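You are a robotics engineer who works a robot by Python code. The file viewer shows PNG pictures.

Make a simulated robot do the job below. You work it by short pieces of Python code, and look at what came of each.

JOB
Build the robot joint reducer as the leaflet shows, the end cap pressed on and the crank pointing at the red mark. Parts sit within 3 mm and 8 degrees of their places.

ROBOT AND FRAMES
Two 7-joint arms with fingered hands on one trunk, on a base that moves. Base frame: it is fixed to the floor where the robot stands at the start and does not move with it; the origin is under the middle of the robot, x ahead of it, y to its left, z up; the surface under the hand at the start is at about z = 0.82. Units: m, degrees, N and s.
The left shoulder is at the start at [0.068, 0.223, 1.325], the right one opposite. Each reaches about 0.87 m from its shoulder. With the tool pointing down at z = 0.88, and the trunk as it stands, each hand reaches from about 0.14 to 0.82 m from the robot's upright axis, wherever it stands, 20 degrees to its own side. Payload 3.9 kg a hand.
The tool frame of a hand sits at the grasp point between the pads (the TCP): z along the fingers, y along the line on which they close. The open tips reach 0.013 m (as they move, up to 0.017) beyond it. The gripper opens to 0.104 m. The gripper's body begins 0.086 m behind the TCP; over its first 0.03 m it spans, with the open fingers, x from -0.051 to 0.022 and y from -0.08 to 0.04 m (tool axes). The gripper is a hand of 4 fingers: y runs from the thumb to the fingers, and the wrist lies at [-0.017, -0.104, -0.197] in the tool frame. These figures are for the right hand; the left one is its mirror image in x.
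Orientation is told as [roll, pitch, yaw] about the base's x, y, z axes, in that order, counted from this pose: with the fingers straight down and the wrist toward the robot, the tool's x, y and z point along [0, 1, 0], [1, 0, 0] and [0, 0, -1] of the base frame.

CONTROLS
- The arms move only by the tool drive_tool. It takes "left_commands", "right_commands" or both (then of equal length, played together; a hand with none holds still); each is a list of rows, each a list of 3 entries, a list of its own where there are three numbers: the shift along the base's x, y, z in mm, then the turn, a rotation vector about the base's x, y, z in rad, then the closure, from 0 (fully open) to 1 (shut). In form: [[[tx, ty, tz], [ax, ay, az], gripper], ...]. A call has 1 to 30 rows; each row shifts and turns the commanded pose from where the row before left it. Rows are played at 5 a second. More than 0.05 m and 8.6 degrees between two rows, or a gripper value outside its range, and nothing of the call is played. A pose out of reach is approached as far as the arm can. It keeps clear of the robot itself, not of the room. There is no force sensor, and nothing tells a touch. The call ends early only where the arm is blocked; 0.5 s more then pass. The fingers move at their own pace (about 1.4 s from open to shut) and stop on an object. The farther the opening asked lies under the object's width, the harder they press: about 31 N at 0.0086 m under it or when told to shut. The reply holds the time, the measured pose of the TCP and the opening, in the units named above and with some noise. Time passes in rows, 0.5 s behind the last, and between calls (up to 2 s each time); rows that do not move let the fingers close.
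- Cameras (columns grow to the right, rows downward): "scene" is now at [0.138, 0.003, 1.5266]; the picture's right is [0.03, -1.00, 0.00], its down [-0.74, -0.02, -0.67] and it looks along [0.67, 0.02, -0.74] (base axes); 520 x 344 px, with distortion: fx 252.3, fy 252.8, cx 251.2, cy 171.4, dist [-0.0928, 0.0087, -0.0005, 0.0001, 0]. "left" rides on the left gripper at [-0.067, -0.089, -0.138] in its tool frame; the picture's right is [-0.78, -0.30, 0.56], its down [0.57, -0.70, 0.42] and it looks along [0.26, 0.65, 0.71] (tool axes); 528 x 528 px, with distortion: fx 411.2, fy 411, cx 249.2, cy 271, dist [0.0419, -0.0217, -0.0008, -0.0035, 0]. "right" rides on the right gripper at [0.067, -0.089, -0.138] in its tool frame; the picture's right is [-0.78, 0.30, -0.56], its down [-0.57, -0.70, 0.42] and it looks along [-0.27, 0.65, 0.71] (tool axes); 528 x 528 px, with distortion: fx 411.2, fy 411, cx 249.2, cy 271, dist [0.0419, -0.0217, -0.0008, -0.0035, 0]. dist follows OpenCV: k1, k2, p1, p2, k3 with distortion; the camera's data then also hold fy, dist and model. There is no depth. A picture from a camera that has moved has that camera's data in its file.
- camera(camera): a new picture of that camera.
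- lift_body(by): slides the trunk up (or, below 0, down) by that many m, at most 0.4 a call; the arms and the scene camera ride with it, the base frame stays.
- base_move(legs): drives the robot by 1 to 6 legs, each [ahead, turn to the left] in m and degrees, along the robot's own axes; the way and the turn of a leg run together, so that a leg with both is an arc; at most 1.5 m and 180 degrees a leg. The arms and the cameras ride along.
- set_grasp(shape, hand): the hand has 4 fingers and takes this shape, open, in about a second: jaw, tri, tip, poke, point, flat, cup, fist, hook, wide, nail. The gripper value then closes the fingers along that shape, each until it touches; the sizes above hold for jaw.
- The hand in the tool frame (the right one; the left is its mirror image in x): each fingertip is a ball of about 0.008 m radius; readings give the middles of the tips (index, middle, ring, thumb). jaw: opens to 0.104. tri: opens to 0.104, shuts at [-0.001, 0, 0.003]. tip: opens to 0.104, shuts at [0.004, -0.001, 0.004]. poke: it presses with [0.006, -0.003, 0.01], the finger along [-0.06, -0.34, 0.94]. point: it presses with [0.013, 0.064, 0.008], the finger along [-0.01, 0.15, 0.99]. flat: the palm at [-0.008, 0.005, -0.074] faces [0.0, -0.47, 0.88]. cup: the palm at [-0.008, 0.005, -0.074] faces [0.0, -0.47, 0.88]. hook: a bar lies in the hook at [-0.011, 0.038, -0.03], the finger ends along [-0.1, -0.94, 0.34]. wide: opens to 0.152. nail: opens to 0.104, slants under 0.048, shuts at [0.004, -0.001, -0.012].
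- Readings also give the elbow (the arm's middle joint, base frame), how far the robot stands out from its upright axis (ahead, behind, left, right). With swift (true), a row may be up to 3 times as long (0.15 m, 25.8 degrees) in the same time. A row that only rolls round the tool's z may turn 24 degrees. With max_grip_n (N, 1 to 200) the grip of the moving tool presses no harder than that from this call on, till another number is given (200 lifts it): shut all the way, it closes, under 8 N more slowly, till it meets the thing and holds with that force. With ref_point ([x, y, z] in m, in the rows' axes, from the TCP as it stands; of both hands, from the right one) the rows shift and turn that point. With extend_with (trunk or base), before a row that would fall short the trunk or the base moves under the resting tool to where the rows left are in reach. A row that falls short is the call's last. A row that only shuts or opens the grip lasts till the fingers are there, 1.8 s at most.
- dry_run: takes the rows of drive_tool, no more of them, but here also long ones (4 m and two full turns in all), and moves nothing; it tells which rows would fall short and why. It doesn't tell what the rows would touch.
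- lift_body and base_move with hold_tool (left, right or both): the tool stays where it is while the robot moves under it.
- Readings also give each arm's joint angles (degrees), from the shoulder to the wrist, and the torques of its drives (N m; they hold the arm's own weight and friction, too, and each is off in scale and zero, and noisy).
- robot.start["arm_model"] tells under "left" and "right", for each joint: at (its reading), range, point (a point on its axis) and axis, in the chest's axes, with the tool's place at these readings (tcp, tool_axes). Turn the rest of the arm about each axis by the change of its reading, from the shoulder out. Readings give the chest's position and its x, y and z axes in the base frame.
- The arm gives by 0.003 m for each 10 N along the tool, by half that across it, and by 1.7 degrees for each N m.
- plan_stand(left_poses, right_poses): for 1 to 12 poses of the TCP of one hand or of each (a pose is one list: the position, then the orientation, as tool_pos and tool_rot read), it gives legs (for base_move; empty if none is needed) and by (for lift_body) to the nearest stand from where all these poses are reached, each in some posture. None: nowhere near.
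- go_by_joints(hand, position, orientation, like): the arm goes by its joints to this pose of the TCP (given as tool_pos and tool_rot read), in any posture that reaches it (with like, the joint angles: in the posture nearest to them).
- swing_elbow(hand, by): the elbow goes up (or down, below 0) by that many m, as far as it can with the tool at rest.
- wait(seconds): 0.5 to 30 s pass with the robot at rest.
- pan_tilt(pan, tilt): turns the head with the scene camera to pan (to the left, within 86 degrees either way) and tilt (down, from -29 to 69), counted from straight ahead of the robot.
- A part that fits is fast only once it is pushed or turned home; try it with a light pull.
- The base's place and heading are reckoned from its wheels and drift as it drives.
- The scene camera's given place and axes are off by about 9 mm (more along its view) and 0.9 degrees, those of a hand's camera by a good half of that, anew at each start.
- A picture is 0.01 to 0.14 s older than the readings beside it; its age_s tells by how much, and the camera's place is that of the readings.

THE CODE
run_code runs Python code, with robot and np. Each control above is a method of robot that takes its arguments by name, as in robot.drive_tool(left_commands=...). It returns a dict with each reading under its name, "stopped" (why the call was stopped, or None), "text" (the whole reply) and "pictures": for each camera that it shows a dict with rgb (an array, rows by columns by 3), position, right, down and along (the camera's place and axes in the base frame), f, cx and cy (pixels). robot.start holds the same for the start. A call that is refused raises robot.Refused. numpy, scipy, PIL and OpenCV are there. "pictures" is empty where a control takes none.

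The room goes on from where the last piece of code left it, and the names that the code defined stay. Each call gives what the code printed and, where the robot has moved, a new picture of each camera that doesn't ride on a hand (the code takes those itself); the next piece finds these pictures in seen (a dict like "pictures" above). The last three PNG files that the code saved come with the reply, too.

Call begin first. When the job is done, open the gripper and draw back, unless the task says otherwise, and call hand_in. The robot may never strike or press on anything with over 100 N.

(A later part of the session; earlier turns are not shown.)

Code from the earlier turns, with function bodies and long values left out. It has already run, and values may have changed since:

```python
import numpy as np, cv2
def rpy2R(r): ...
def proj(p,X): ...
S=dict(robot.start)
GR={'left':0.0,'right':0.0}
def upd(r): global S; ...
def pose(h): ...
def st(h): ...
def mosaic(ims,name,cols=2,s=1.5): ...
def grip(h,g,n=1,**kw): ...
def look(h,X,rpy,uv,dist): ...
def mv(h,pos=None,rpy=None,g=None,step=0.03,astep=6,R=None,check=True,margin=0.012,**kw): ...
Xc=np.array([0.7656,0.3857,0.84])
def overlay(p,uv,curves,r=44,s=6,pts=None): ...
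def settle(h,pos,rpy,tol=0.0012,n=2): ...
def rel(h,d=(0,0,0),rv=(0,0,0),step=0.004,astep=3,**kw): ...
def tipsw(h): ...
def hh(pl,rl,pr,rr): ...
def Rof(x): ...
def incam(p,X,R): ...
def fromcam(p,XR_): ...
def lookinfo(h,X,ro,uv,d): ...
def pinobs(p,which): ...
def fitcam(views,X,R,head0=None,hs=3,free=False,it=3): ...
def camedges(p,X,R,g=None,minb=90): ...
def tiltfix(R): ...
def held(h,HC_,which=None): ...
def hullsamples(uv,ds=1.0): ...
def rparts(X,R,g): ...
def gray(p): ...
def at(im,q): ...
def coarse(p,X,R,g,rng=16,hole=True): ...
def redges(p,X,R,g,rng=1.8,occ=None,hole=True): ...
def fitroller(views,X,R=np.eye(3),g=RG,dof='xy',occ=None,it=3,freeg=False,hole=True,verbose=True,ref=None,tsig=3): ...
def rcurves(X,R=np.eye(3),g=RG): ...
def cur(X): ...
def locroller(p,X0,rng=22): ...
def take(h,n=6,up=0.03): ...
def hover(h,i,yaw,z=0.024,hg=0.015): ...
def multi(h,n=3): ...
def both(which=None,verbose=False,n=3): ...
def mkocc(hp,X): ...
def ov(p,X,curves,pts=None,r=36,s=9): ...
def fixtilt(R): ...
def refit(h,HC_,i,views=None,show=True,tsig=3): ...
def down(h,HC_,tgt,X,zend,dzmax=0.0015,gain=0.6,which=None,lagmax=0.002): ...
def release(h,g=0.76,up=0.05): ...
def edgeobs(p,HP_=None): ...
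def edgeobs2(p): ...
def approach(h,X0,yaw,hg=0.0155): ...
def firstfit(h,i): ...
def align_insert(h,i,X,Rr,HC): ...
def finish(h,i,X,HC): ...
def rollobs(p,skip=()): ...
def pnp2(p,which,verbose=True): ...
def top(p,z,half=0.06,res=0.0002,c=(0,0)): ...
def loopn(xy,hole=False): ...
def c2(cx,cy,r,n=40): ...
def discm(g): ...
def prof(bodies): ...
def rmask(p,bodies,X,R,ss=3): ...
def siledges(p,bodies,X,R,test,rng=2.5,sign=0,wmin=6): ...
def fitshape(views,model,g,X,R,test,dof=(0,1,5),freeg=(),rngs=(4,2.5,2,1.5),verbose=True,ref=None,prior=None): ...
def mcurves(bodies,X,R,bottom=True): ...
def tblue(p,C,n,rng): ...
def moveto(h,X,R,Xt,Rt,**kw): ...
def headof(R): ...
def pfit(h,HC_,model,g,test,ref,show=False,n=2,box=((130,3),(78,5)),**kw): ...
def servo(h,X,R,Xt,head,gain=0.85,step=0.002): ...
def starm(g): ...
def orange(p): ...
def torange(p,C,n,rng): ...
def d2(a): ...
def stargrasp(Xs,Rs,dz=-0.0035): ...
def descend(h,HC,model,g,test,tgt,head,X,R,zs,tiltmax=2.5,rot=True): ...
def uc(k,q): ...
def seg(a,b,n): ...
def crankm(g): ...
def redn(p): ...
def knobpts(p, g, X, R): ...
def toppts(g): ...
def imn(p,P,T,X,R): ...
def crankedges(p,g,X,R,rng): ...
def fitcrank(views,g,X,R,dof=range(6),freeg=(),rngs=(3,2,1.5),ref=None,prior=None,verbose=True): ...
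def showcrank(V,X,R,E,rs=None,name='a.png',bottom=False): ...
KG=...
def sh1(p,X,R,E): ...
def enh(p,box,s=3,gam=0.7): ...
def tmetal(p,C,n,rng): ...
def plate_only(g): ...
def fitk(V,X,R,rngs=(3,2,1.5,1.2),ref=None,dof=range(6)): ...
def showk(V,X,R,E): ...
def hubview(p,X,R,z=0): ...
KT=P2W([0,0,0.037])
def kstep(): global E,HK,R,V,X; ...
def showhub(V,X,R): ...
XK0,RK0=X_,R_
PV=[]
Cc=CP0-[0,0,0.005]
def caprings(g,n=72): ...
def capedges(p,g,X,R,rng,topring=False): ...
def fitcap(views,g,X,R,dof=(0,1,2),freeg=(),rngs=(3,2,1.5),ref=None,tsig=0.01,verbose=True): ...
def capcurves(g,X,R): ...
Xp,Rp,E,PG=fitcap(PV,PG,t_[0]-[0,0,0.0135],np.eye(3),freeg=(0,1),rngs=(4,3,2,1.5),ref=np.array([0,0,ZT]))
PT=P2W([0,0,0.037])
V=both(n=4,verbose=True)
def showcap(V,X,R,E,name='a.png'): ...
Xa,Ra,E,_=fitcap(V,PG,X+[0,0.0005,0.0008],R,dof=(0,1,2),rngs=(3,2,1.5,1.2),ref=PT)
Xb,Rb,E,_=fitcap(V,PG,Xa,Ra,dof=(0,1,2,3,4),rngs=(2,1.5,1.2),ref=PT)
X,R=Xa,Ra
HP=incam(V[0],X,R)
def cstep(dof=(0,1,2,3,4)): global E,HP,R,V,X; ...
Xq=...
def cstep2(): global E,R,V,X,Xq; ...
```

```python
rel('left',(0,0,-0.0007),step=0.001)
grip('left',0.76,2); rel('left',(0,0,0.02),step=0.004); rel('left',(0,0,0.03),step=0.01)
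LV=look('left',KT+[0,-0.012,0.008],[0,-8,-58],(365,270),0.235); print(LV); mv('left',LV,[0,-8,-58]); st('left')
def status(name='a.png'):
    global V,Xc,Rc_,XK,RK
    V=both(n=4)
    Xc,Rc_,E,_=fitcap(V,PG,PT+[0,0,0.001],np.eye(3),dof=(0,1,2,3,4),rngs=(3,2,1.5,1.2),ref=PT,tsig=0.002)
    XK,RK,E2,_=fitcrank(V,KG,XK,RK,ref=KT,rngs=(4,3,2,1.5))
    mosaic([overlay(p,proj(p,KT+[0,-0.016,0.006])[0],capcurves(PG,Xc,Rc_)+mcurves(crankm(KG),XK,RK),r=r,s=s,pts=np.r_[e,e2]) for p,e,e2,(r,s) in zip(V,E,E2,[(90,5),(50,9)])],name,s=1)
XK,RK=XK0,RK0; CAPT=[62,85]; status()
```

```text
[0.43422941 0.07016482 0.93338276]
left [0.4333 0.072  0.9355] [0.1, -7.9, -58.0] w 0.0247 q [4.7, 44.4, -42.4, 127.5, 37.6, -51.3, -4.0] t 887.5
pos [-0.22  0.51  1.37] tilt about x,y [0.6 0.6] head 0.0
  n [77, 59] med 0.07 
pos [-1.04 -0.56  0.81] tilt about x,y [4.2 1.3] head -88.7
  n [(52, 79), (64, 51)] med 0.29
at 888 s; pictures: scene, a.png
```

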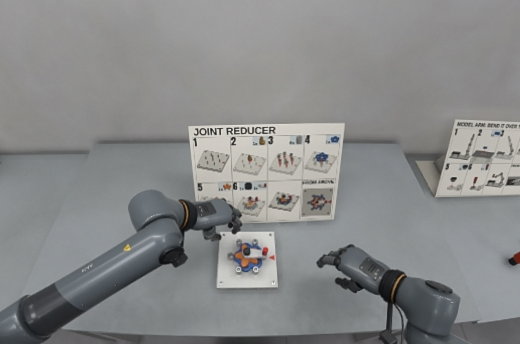

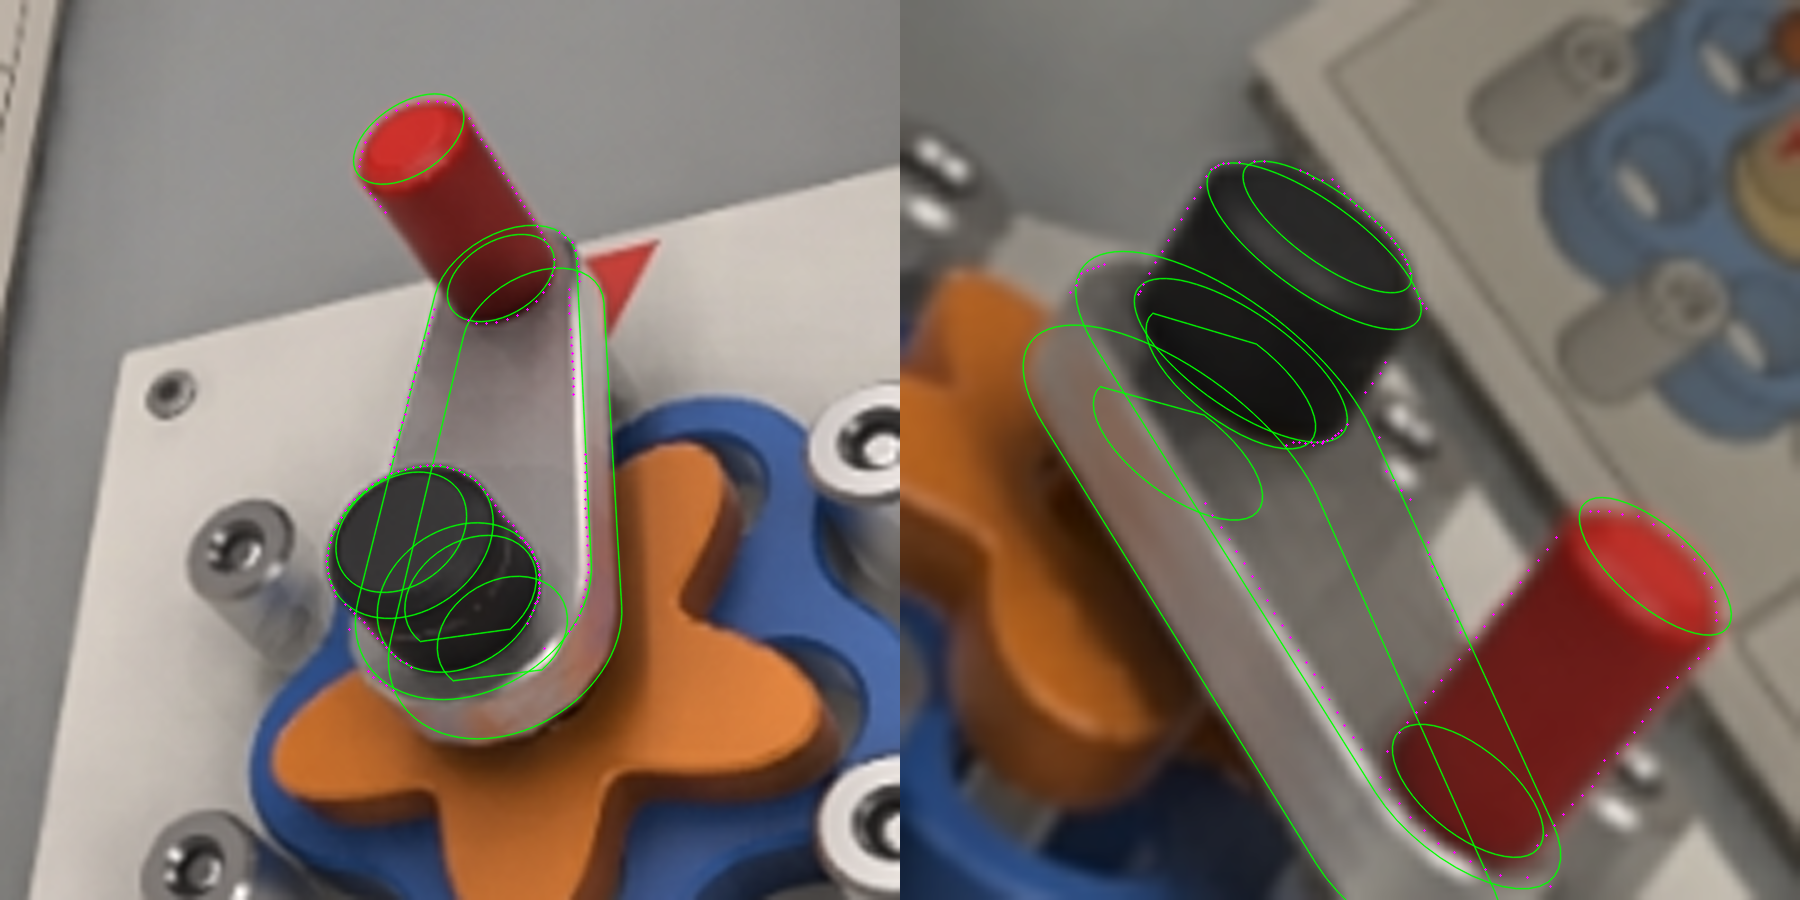

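```python
mv('left',[0.41,0.06,0.96],[0,-10,-45])
upd(robot.set_grasp(shape='poke',hand='left')); GR['left']=0.0
print(S['text'][-900:]); print(S['left_fingertips'],S['left_gripper_width'])
```

```text
6, -0.0478], [-0.0183, 0.0021, -0.0343]]
left_joint angles: [-4.9, 37.7, -43.0, 134.2, 15.9, -55.6, 10.1]
left_joint torques: [4.38, 0.76, 3.83, 6.59, -0.89, 0.68, 0.13]
left_elbow: [0.0681, 0.4003, 1.0839]
right_tool_pos: [0.3453, -0.1856, 0.9178]
right_tool_rot: [0.2, -19.9, 41.8]
right_gripper_width: 0.0412
right_shape: tip
right_fingertips: [[0.0084, 0.0269, 0.0035], [-0.0107, -0.0024, -0.046], [-0.03, -0.0073, -0.0546], [-0.0001, -0.0293, 0.0018]]
right_joint angles: [-38.6, 68.7, -25.5, 127.5, -17.7, -0.1, 49.5]
right_joint torques: [0.96, 5.6, 4.65, 5.99, -0.36, 0.61, 0.09]
right_elbow: [-0.0238, -0.4677, 1.2353]
trunk travel left (down, up): [-0.778, 0.162]
robot x, y, heading: [0.0074, 0.014, 0.9]
stands out: [0.456, 0.235, 0.461, 0.559]
chest position: [0.009, 0.0122, 1.325]
chest axes: [[0.9999, 0.0149, 0.0], [-0.0149, 0.9999, 0.0], [0.0, 0.0, 1.0]]
head pan, tilt: [0.0, 50.1]
[[-0.006, -0.0059, 0.0006], [0.0106, -0.0027, -0.0401], [0.0299, -0.0066, -0.0478], [-0.0183, 0.0021, -0.0343]] 0.0002
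at 891 s; pictures: scene
```

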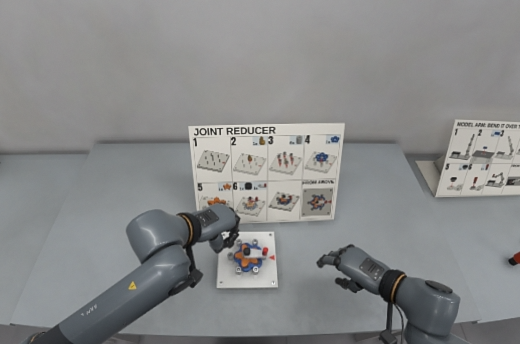

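```python
grip('left',0.0,2,max_grip_n=200); print(S['left_fingertips'])
tipc=np.array(S['left_fingertips'][0]); pr=[0,-12,-45]
CAPTOP=PT+[0,0,0.0145+0.0014]
pp=CAPTOP+[0,0,0.008+0.007]-rpy2R(pr)@tipc; print(pp,hh(pp,pr,S['right_tool_pos'],S['right_tool_rot']))
mv('left',pp+[0,0,0.02],pr,step=0.015); mv('left',pp,pr,step=0.005); settle('left',pp,pr); st('left'); print(S['left_fingertips'])
def ballc(p,c,r=0.008):
    v=c-p['position']; v/=np.linalg.norm(v); u=np.cross(v,[0,0,1.]); u/=np.linalg.norm(u); w=np.cross(u,v); t=np.linspace(0,2*np.pi,40); return c+r*(np.cos(t)[:,None]*u+np.sin(t)[:,None]*w)
def pressview(name='a.png'):
    global V,Xc,Rc_
    V=both(n=3); tp=tipsw('left')[0]; print('tip',((tp-PT)*1000).round(1),'tool',S['left_fingertips'][0],end=' ')
    mosaic([ov(p,PT+[0,0,0.013],capcurves(PG,PT,np.eye(3))+[ballc(p,tp)],r=r,s=s) for p,(r,s) in zip(V,[(65,7),(38,12)])],name,s=1)
pressview()
```

```text
[[-0.0058, -0.0095, -0.0007], [0.0103, -0.0039, -0.0445], [0.0298, -0.0072, -0.0531], [-0.0176, -0.0014, -0.0348]]
[0.4163119  0.01368542 0.90605037] 0.099
left [0.4158 0.0138 0.9071] [0.3, -12.1, -45.1] w 0.0002 q [-4.8, 29.1, -49.2, 122.0, 6.4, -47.6, 11.0] t 894.6
[[-0.0058, -0.0095, -0.0007], [0.0103, -0.0039, -0.0445], [0.0298, -0.0072, -0.0531], [-0.0176, -0.0014, -0.0348]]
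tip [-0.5  0.2 31.8] tool [-0.0058, -0.0095, -0.0007]
at 895 s; pictures: scene, a.png
```

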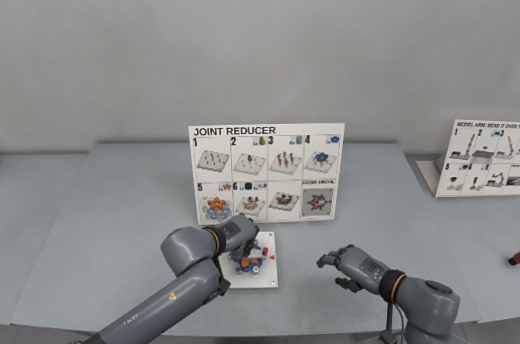

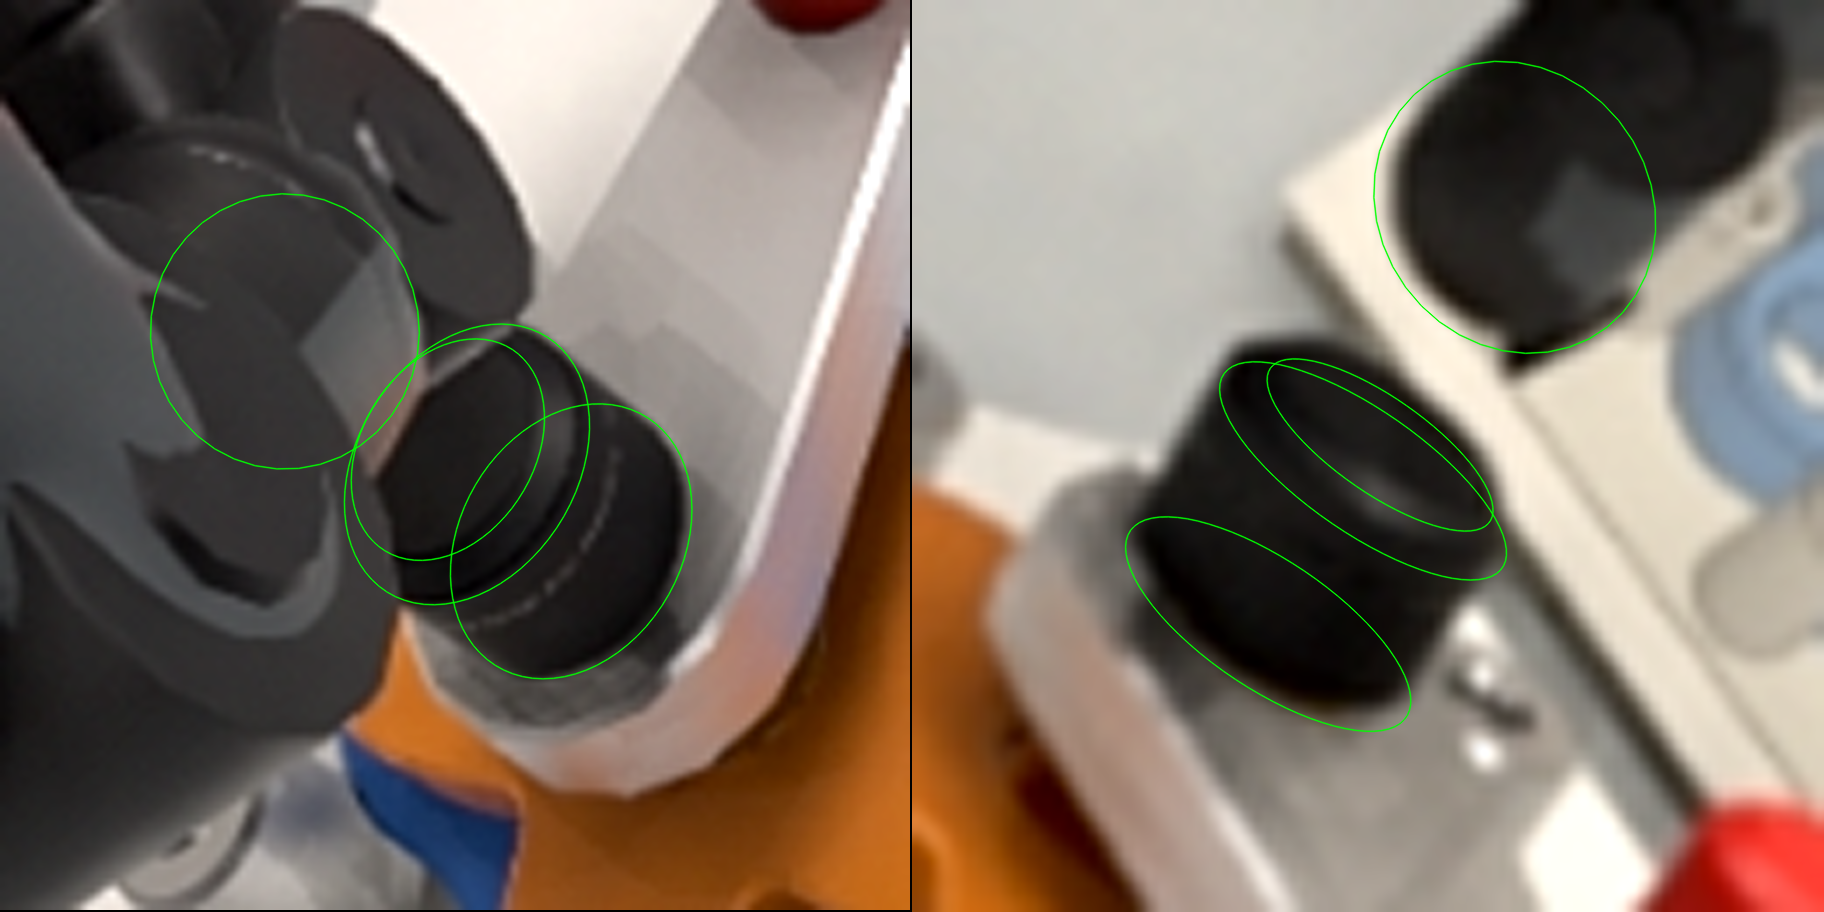

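```python
rel('left',(-0.002,0.002,-0.004),step=0.002); upd(robot.wait(seconds=0.5))
zc=pose('left')[0][2]; tq0=np.array(S['left_joint torques']); print('z0',zc,tq0)
for k in range(5):
    rel('left',(0,0,-0.002),step=0.001); zc-=0.002; upd(robot.wait(seconds=0.5))
    print('cmd %.4f meas'%zc,S['left_tool_pos'],'lag %.1f'%((pose('left')[0][2]-zc)*1000),S['left_tool_rot'],S['left_fingertips'][0],(np.array(S['left_joint torques'])-tq0).round(1))
pressview()
Xc,Rc_,E,_=fitcap(V,PG,PT+[0,0,0.0005],np.eye(3),dof=(2,),rngs=(2,1.5,1.2),ref=PT)
XK,RK,E2,_=fitcrank(V,KG,XK,RK,ref=KT,rngs=(4,3,2,1.5))
```

```text
z0 0.9022 [ 4.41 -1.1   3.01  7.03 -0.83  0.72  0.12]
cmd 0.9002 meas [0.4136, 0.0153, 0.8996] lag -0.6 [0.3, -12.1, -45.1] [-0.0058, -0.0095, -0.0007] [ 0.1 -0.6  0.1  0.2  0.   0.1  0.1]
cmd 0.8982 meas [0.4147, 0.0153, 0.8982] lag 0.0 [0.3, -12.1, -45.1] [-0.0058, -0.0095, -0.0007] [-0.  -0.2 -0.1  0.4 -0.  -0.  -0. ]
cmd 0.8962 meas [0.4149, 0.016, 0.8985] lag 2.3 [0.3, -12.1, -45.1] [-0.0075, 0.0048, 0.0046] [-0.8 -0.2 -0.4 -0.7 -0.1 -0.1 -0.1]
cmd 0.8942 meas [0.4161, 0.015, 0.8955] lag 1.3 [0.3, -12.2, -45.1] [-0.0066, 0.003, 0.0043] [-1.4  0.5 -0.1 -1.5  0.1 -0.7 -0.1]
cmd 0.8922 meas [0.417, 0.0128, 0.8966] lag 4.4 [0.2, -12.4, -45.0] [-0.0066, -0.0004, 0.0033] [-3.4  3.  -0.2 -2.6  0.2 -1.8 -0.2]
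tip [ 7.  -8.2 19.6] tool [-0.0066, -0.0004, 0.0033] pos [0.  0.  1.5] tilt about x,y [-0.  0.] head 0.0
  n [30, 24] med 0.37 
pos [-0.33 -0.53  0.41] tilt about x,y [3.1 1.5] head -90.1
  n [(49, 53), (66, 26)] med 0.24
at 905 s; pictures: scene, a.png
```

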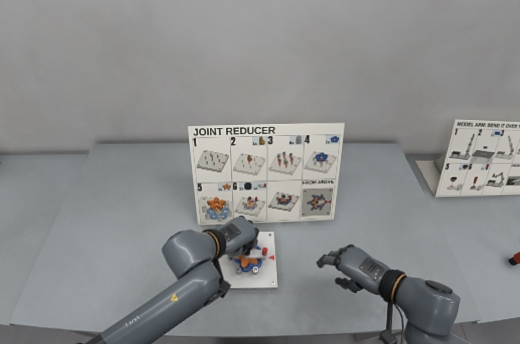

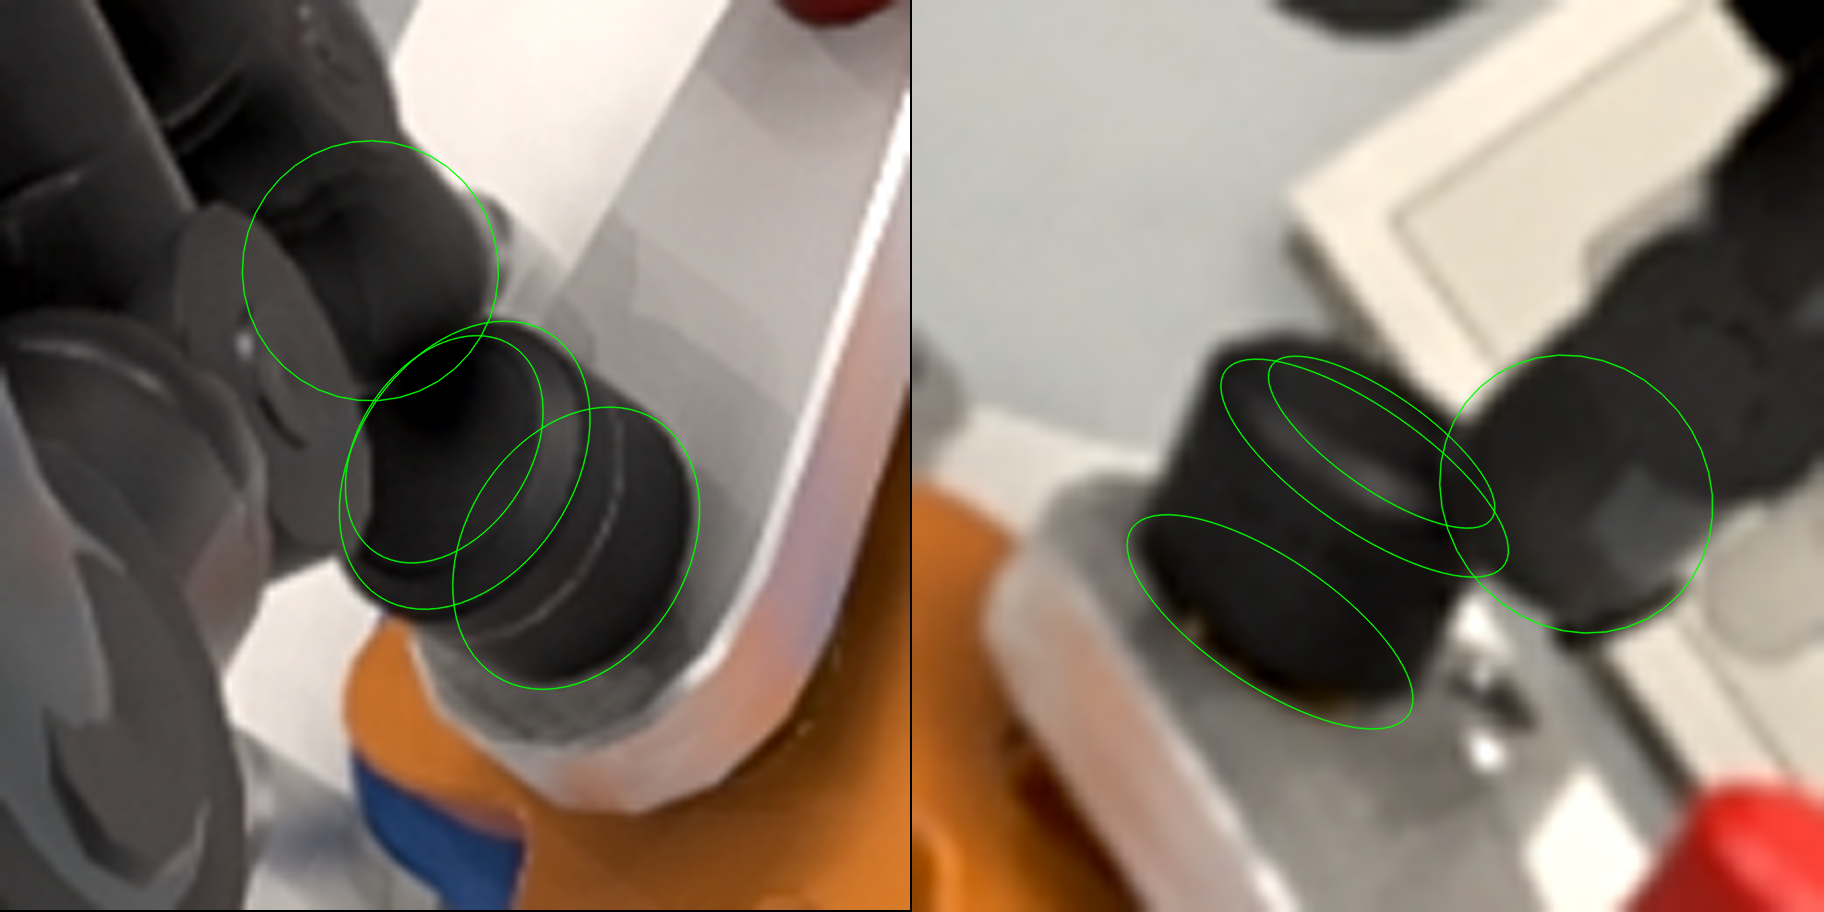

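```python
rel('left',(0,0,0.018),step=0.003); upd(robot.wait(seconds=1.0)); st('left'); print(S['left_fingertips'])
pressview()
Xc,Rc_,E,_=fitcap(V,PG,PT+[0,0,0.001],np.eye(3),dof=(0,1,2,3,4),rngs=(3,2,1.5,1.2),ref=PT,tsig=0.005)
XK,RK,E2,_=fitcrank(V,KG,XK,RK,ref=KT,rngs=(4,3,2,1.5))
mosaic(V,'b.png',s=1.5)
```

```text
left [0.4124 0.0163 0.9112] [0.1, -12.2, -45.1] w 0.0002 q [-5.2, 29.7, -49.0, 123.3, 6.5, -48.2, 11.1] t 908.2
[[-0.0066, -0.0004, 0.0033], [0.0103, -0.0039, -0.0445], [0.0298, -0.0072, -0.0531], [-0.0071, -0.0045, -0.0401]]
tip [ 2.4 -4.8 34. ] tool [-0.0066, -0.0004, 0.0033] pos [-0.45  0.41  1.21] tilt about x,y [0.3 0.9] head 0.0
  n [68, 57] med 0.07 
pos [-0.82 -0.52  0.55] tilt about x,y [3.2 1. ] head -89.3
  n [(51, 65), (64, 39)] med 0.33
at 909 s; pictures: scene, a.png, b.png
```

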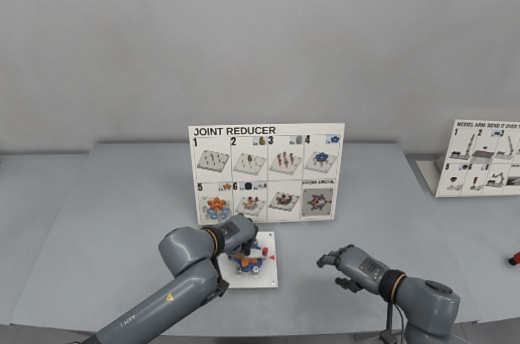

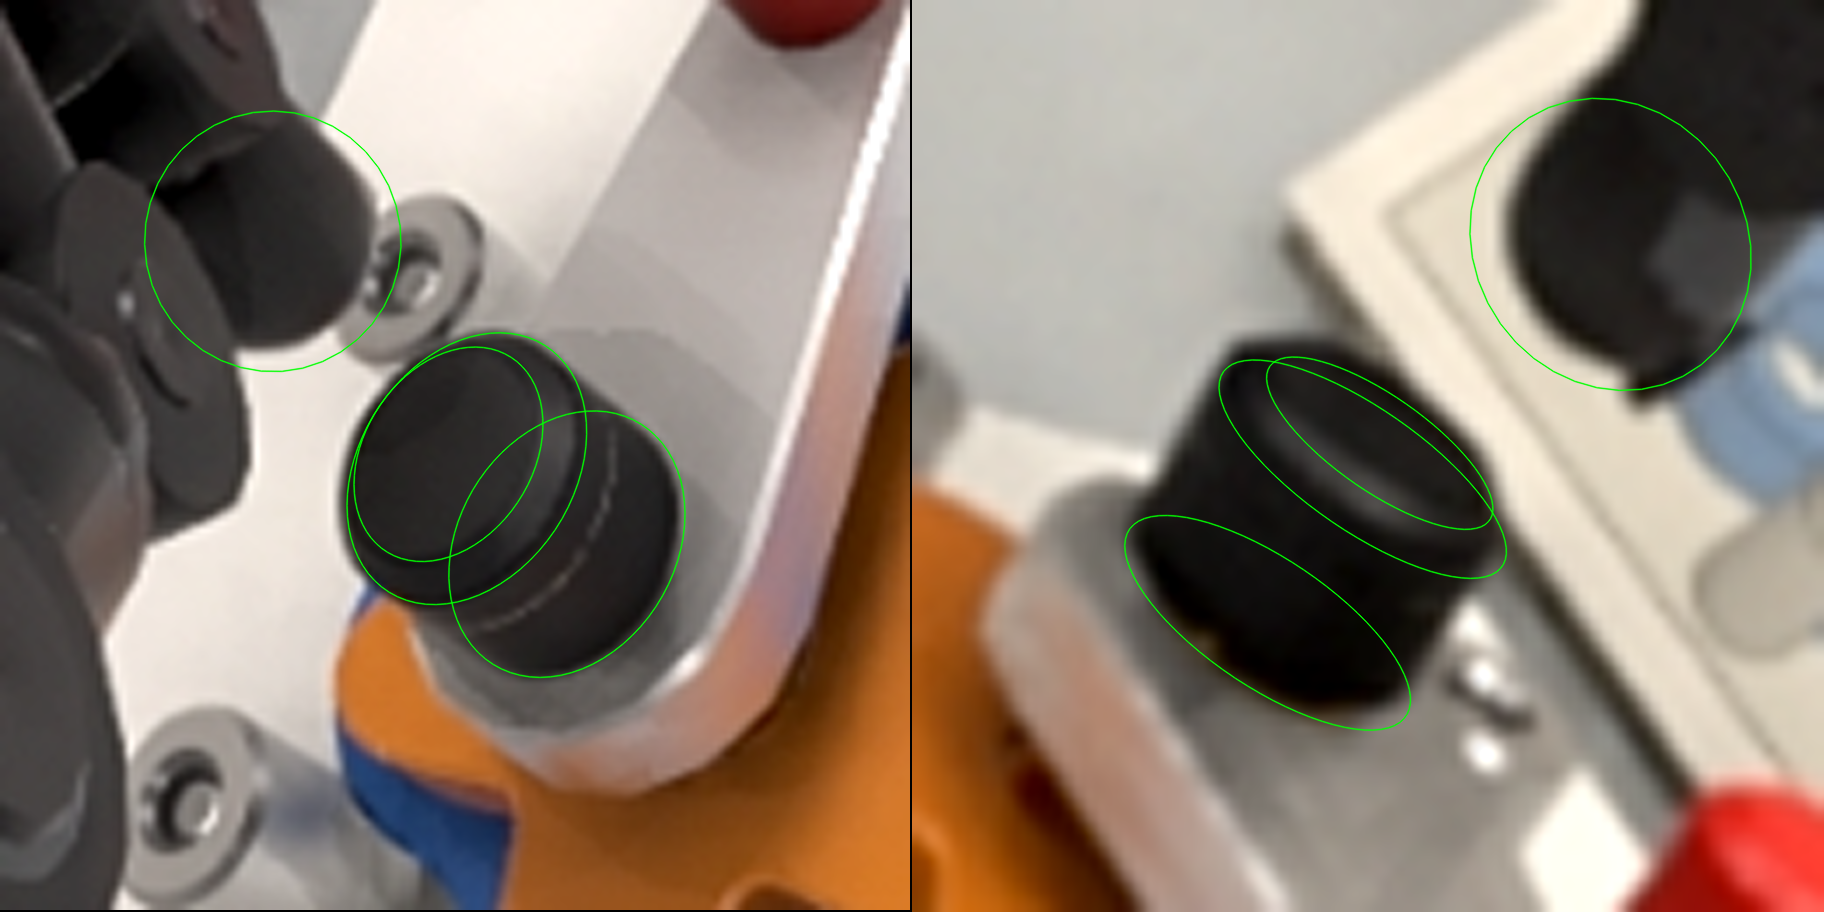

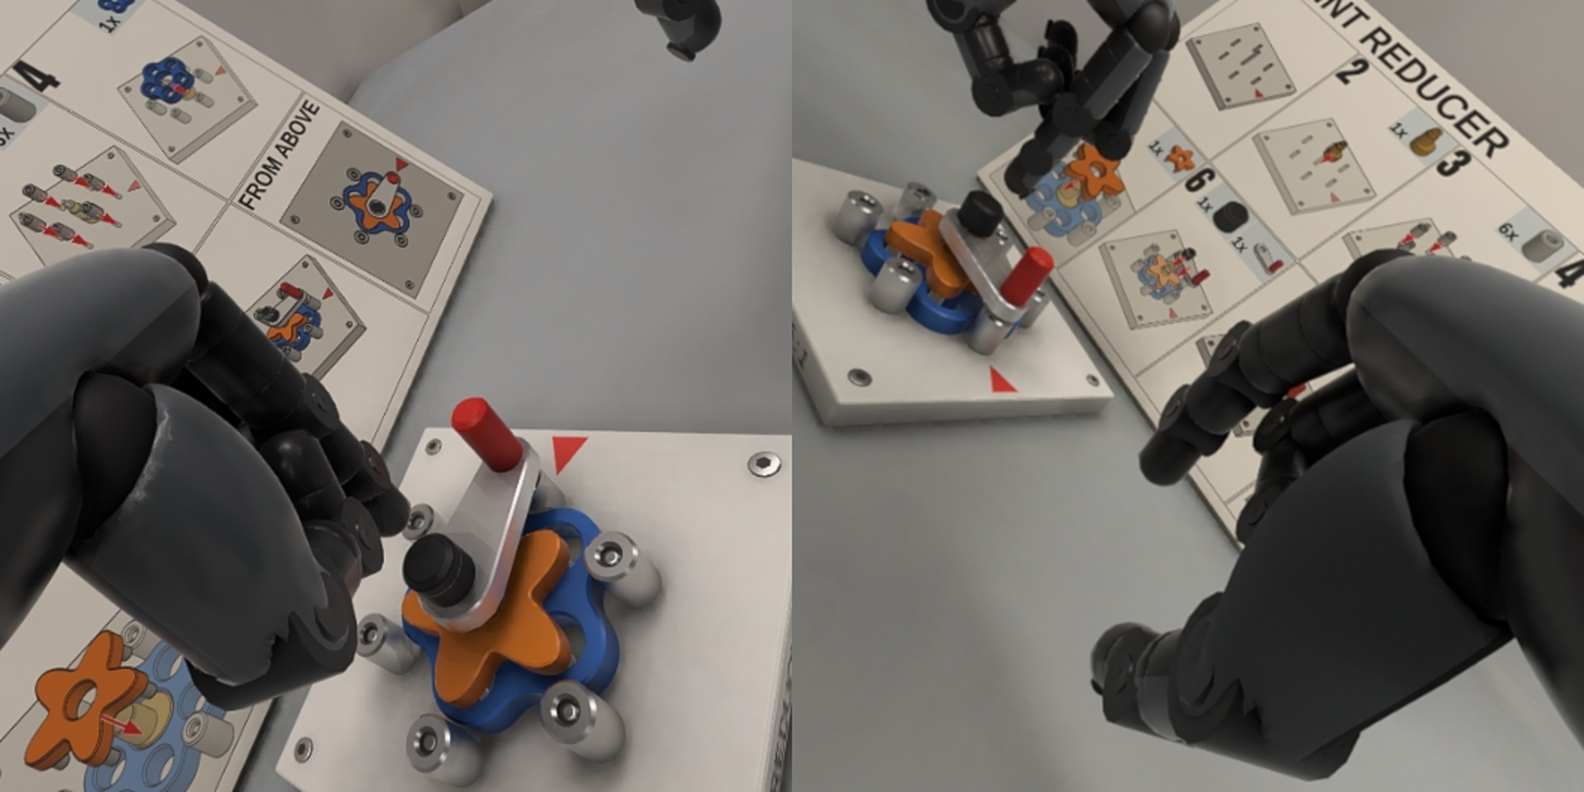

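```python
tp=tipsw('left')[0]-PT; aim=np.array([-0.0028,0.0028,0.0145+0.0012+0.008+0.005])
rel('left',np.r_[(aim-tp)[:2],0],step=0.003); rel('left',(0,0,(aim-tp)[2]),step=0.003); upd(robot.wait(seconds=0.5))
pressview()
```

```text
tip [-1.   1.7 27.9] tool [-0.0066, -0.0004, 0.0033]
at 912 s; pictures: scene, a.png
```

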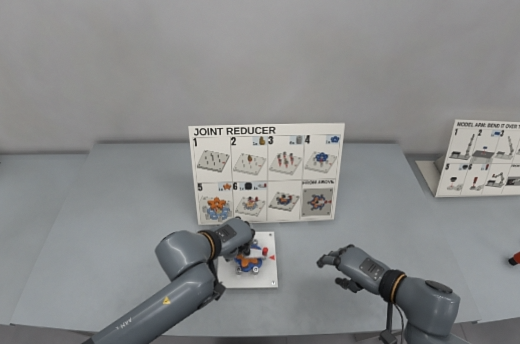

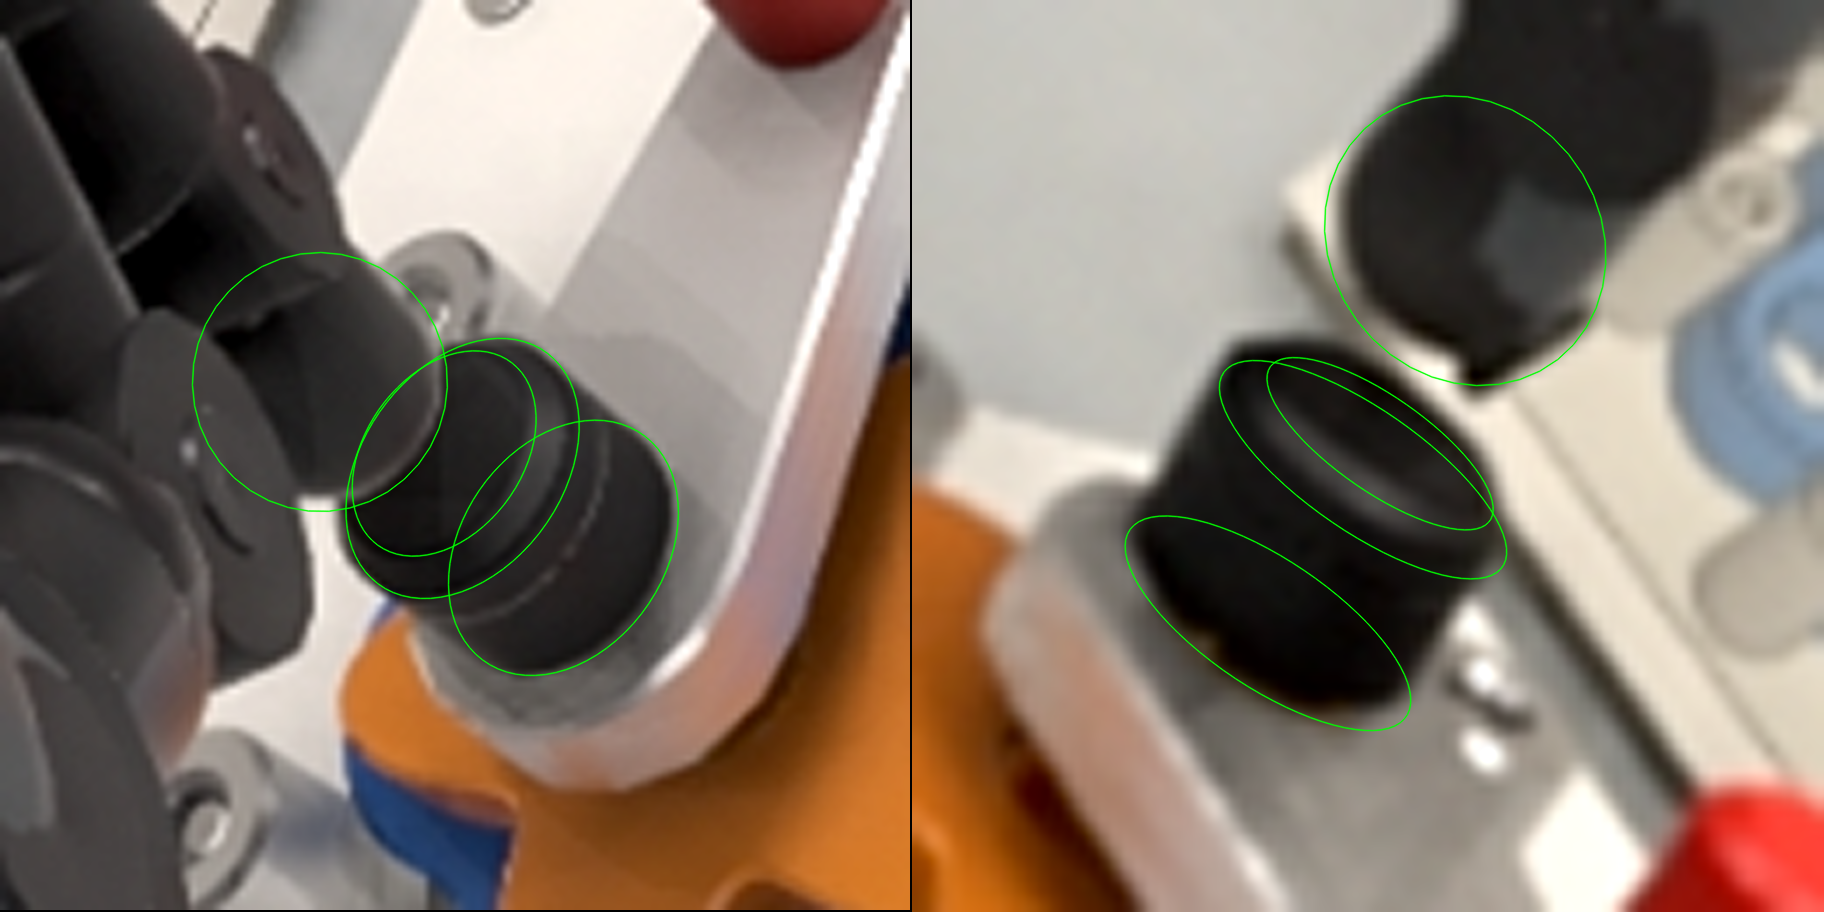

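```python
rel('left',(-0.0012,0.0012,-0.001),step=0.002); upd(robot.wait(seconds=0.5))
zc=pose('left')[0][2]; tq0=np.array(S['left_joint torques']); print('z0',zc,tq0)
def pstep(dz=0.002):
    global zc
    rel('left',(0,0,-dz),step=0.001); zc-=dz; upd(robot.wait(seconds=0.5)); lag=(pose('left')[0][2]-zc)*1000; tp=(tipsw('left')[0]-PT)*1000
    print('cmd %.4f'%zc,'lag %.1f'%lag,'tip',tp.round(1),S['left_tool_rot'],S['left_fingertips'][0],(np.array(S['left_joint torques'])-tq0).round(1)); return lag,tp
for k in range(6):
    lag,tp=pstep()
    if lag>6.5 or np.linalg.norm(tp[:2]-[-1.5,1.5])>3.5: break
pressview()
Xc,Rc_,E,_=fitcap(V,PG,PT+[0,0,0.0005],np.eye(3),dof=(2,),rngs=(2,1.5,1.2),ref=PT)
XK,RK,E2,_=fitcrank(V,KG,XK,RK,ref=KT,rngs=(4,3,2,1.5))
```

```text
z0 0.9042 [ 3.88 -1.61  3.11  6.81 -0.89  0.76  0.2 ]
cmd 0.9022 lag 1.3 tip [-2.   4.1 26.3] [0.1, -12.2, -45.1] [-0.0066, -0.0004, 0.0033] [ 0.6  0.3  0.2  0.2  0.  -0.  -0. ]
cmd 0.9002 lag -0.3 tip [-3.   2.9 22.7] [0.1, -12.2, -45.1] [-0.0066, -0.0004, 0.0033] [ 0.1  0.6 -0.1  0.3  0.1  0.  -0.1]
cmd 0.8982 lag 1.0 tip [-2.   3.4 22. ] [0.1, -12.2, -45.1] [-0.0066, -0.0004, 0.0033] [-0.6  1.3 -0.3 -0.9  0.2 -0.6 -0.1]
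cmd 0.8962 lag 2.5 tip [-3.3  4.1 21.9] [0.2, -12.3, -44.9] [-0.0068, -0.0015, 0.0027] [-1.8  1.8 -1.2 -2.1  0.5 -0.8 -0.1]
cmd 0.8942 lag 5.8 tip [-2.1  3.3 23.2] [0.1, -12.5, -45.0] [-0.0068, -0.0015, 0.0027] [-3.   2.5 -2.2 -3.8  0.8 -1.3 -0.3]
cmd 0.8922 lag 5.9 tip [-2.7  3.9 21.3] [0.2, -12.7, -45.0] [-0.0068, -0.0015, 0.0027] [-4.1  3.4 -3.  -5.4  1.1 -1.7 -0.2]
tip [-2.1  3.2 22.6] tool [-0.0072, -0.0003, 0.0024] pos [0.   0.   1.34] tilt about x,y [-0.  0.] head 0.0
  n [52, 46] med 0.24 
pos [-0.44 -0.66  0.42] tilt about x,y [3.1 1.1] head -89.8
  n [(52, 81), (64, 37)] med 0.2
at 921 s; pictures: scene, a.png
```

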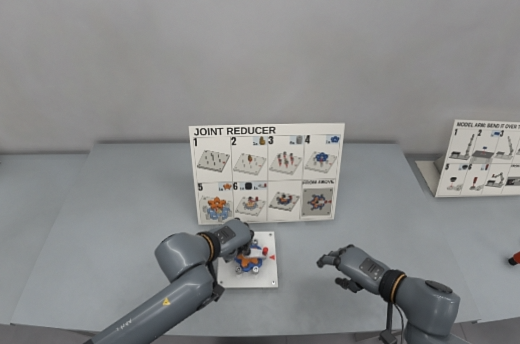

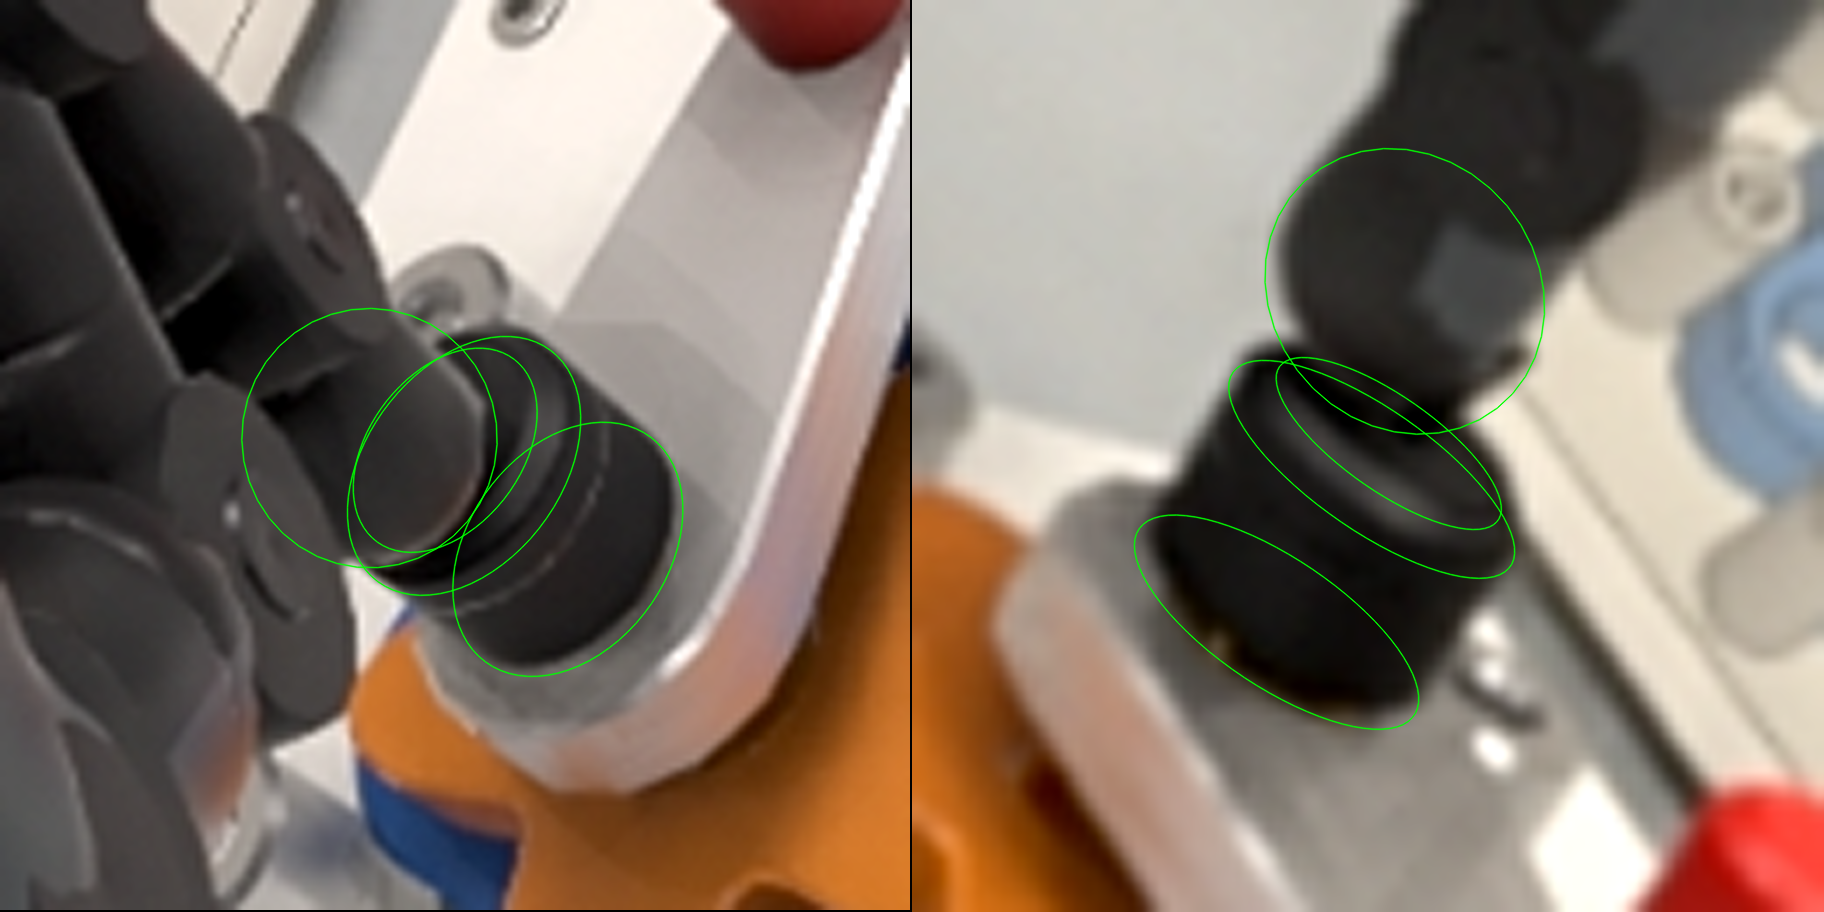

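```python
for k in range(3):
    lag,tp=pstep(0.0017)
    if lag>11.5 or np.linalg.norm(tp[:2]-[-2,3])>3.5: break
pressview()
Xc,Rc_,E,_=fitcap(V,PG,PT+[0,0,0.001],np.eye(3),dof=(0,1,2),rngs=(2,1.5,1.2),ref=PT)
XK,RK,E2,_=fitcrank(V,KG,XK,RK,ref=KT,rngs=(4,3,2,1.5))
rel('left',(0,0,0.012),step=0.003); rel('left',(0,0,0.018),step=0.006); upd(robot.wait(seconds=0.5))
V=both(n=4)
Xc,Rc_,E,_=fitcap(V,PG,PT+[0,0,0.001],np.eye(3),dof=(0,1,2,3,4),rngs=(3,2,1.5,1.2),ref=PT,tsig=0.005)
XK,RK,E2,_=fitcrank(V,KG,XK,RK,ref=KT,rngs=(4,3,2,1.5))
p=PV[2]; Xt,_,_,_=fitcap([p],PG,Xp,Rp,dof=(0,1),verbose=False)
mosaic([ov(p,Cc,[np.c_[c2(0,0,0.0094),np.full(40,z)][12:29]+Xt for z in (0.007,0.008,0.009,0.010)],r=24,s=16),ov(p,Cc,[],r=24,s=16)],'b.png',s=1)
```

```text
cmd 0.8905 lag 8.4 tip [-1.5  2.9 21.9] [0.1, -13.0, -45.0] [-0.007, -0.0005, 0.0031] [-4.9  4.  -3.6 -6.5  1.3 -2.2 -0.3]
cmd 0.8888 lag 10.5 tip [-1.4  1.8 22.3] [0.1, -13.1, -45.0] [-0.007, -0.0005, 0.0031] [-5.7  4.6 -3.6 -8.4  1.3 -2.7 -0.4]
cmd 0.8871 lag 12.1 tip [-1.4  1.6 22.2] [0.0, -13.2, -44.9] [-0.007, -0.0005, 0.0031] [-5.9  4.9 -3.9 -8.9  1.4 -2.9 -0.4]
tip [-1.4  1.6 22.3] tool [-0.007, -0.0005, 0.0031] pos [-0.06 -0.18  1.3 ] tilt about x,y [-0.  0.] head 0.0
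  n [51, 51] med 0.11 
pos [-0.38 -0.73  0.32] tilt about x,y [3.  1.2] head -89.9
  n [(53, 74), (64, 48)] med 0.26 
pos [-0.15 -0.1   1.47] tilt about x,y [0.3 1.2] head 0.0
  n [76, 58] med 0.12 
pos [-0.29 -0.67  0.16] tilt about x,y [3.  0.9] head -89.9
  n [(54, 71), (63, 46)] med 0.27
at 928 s; pictures: scene, a.png, b.png
```

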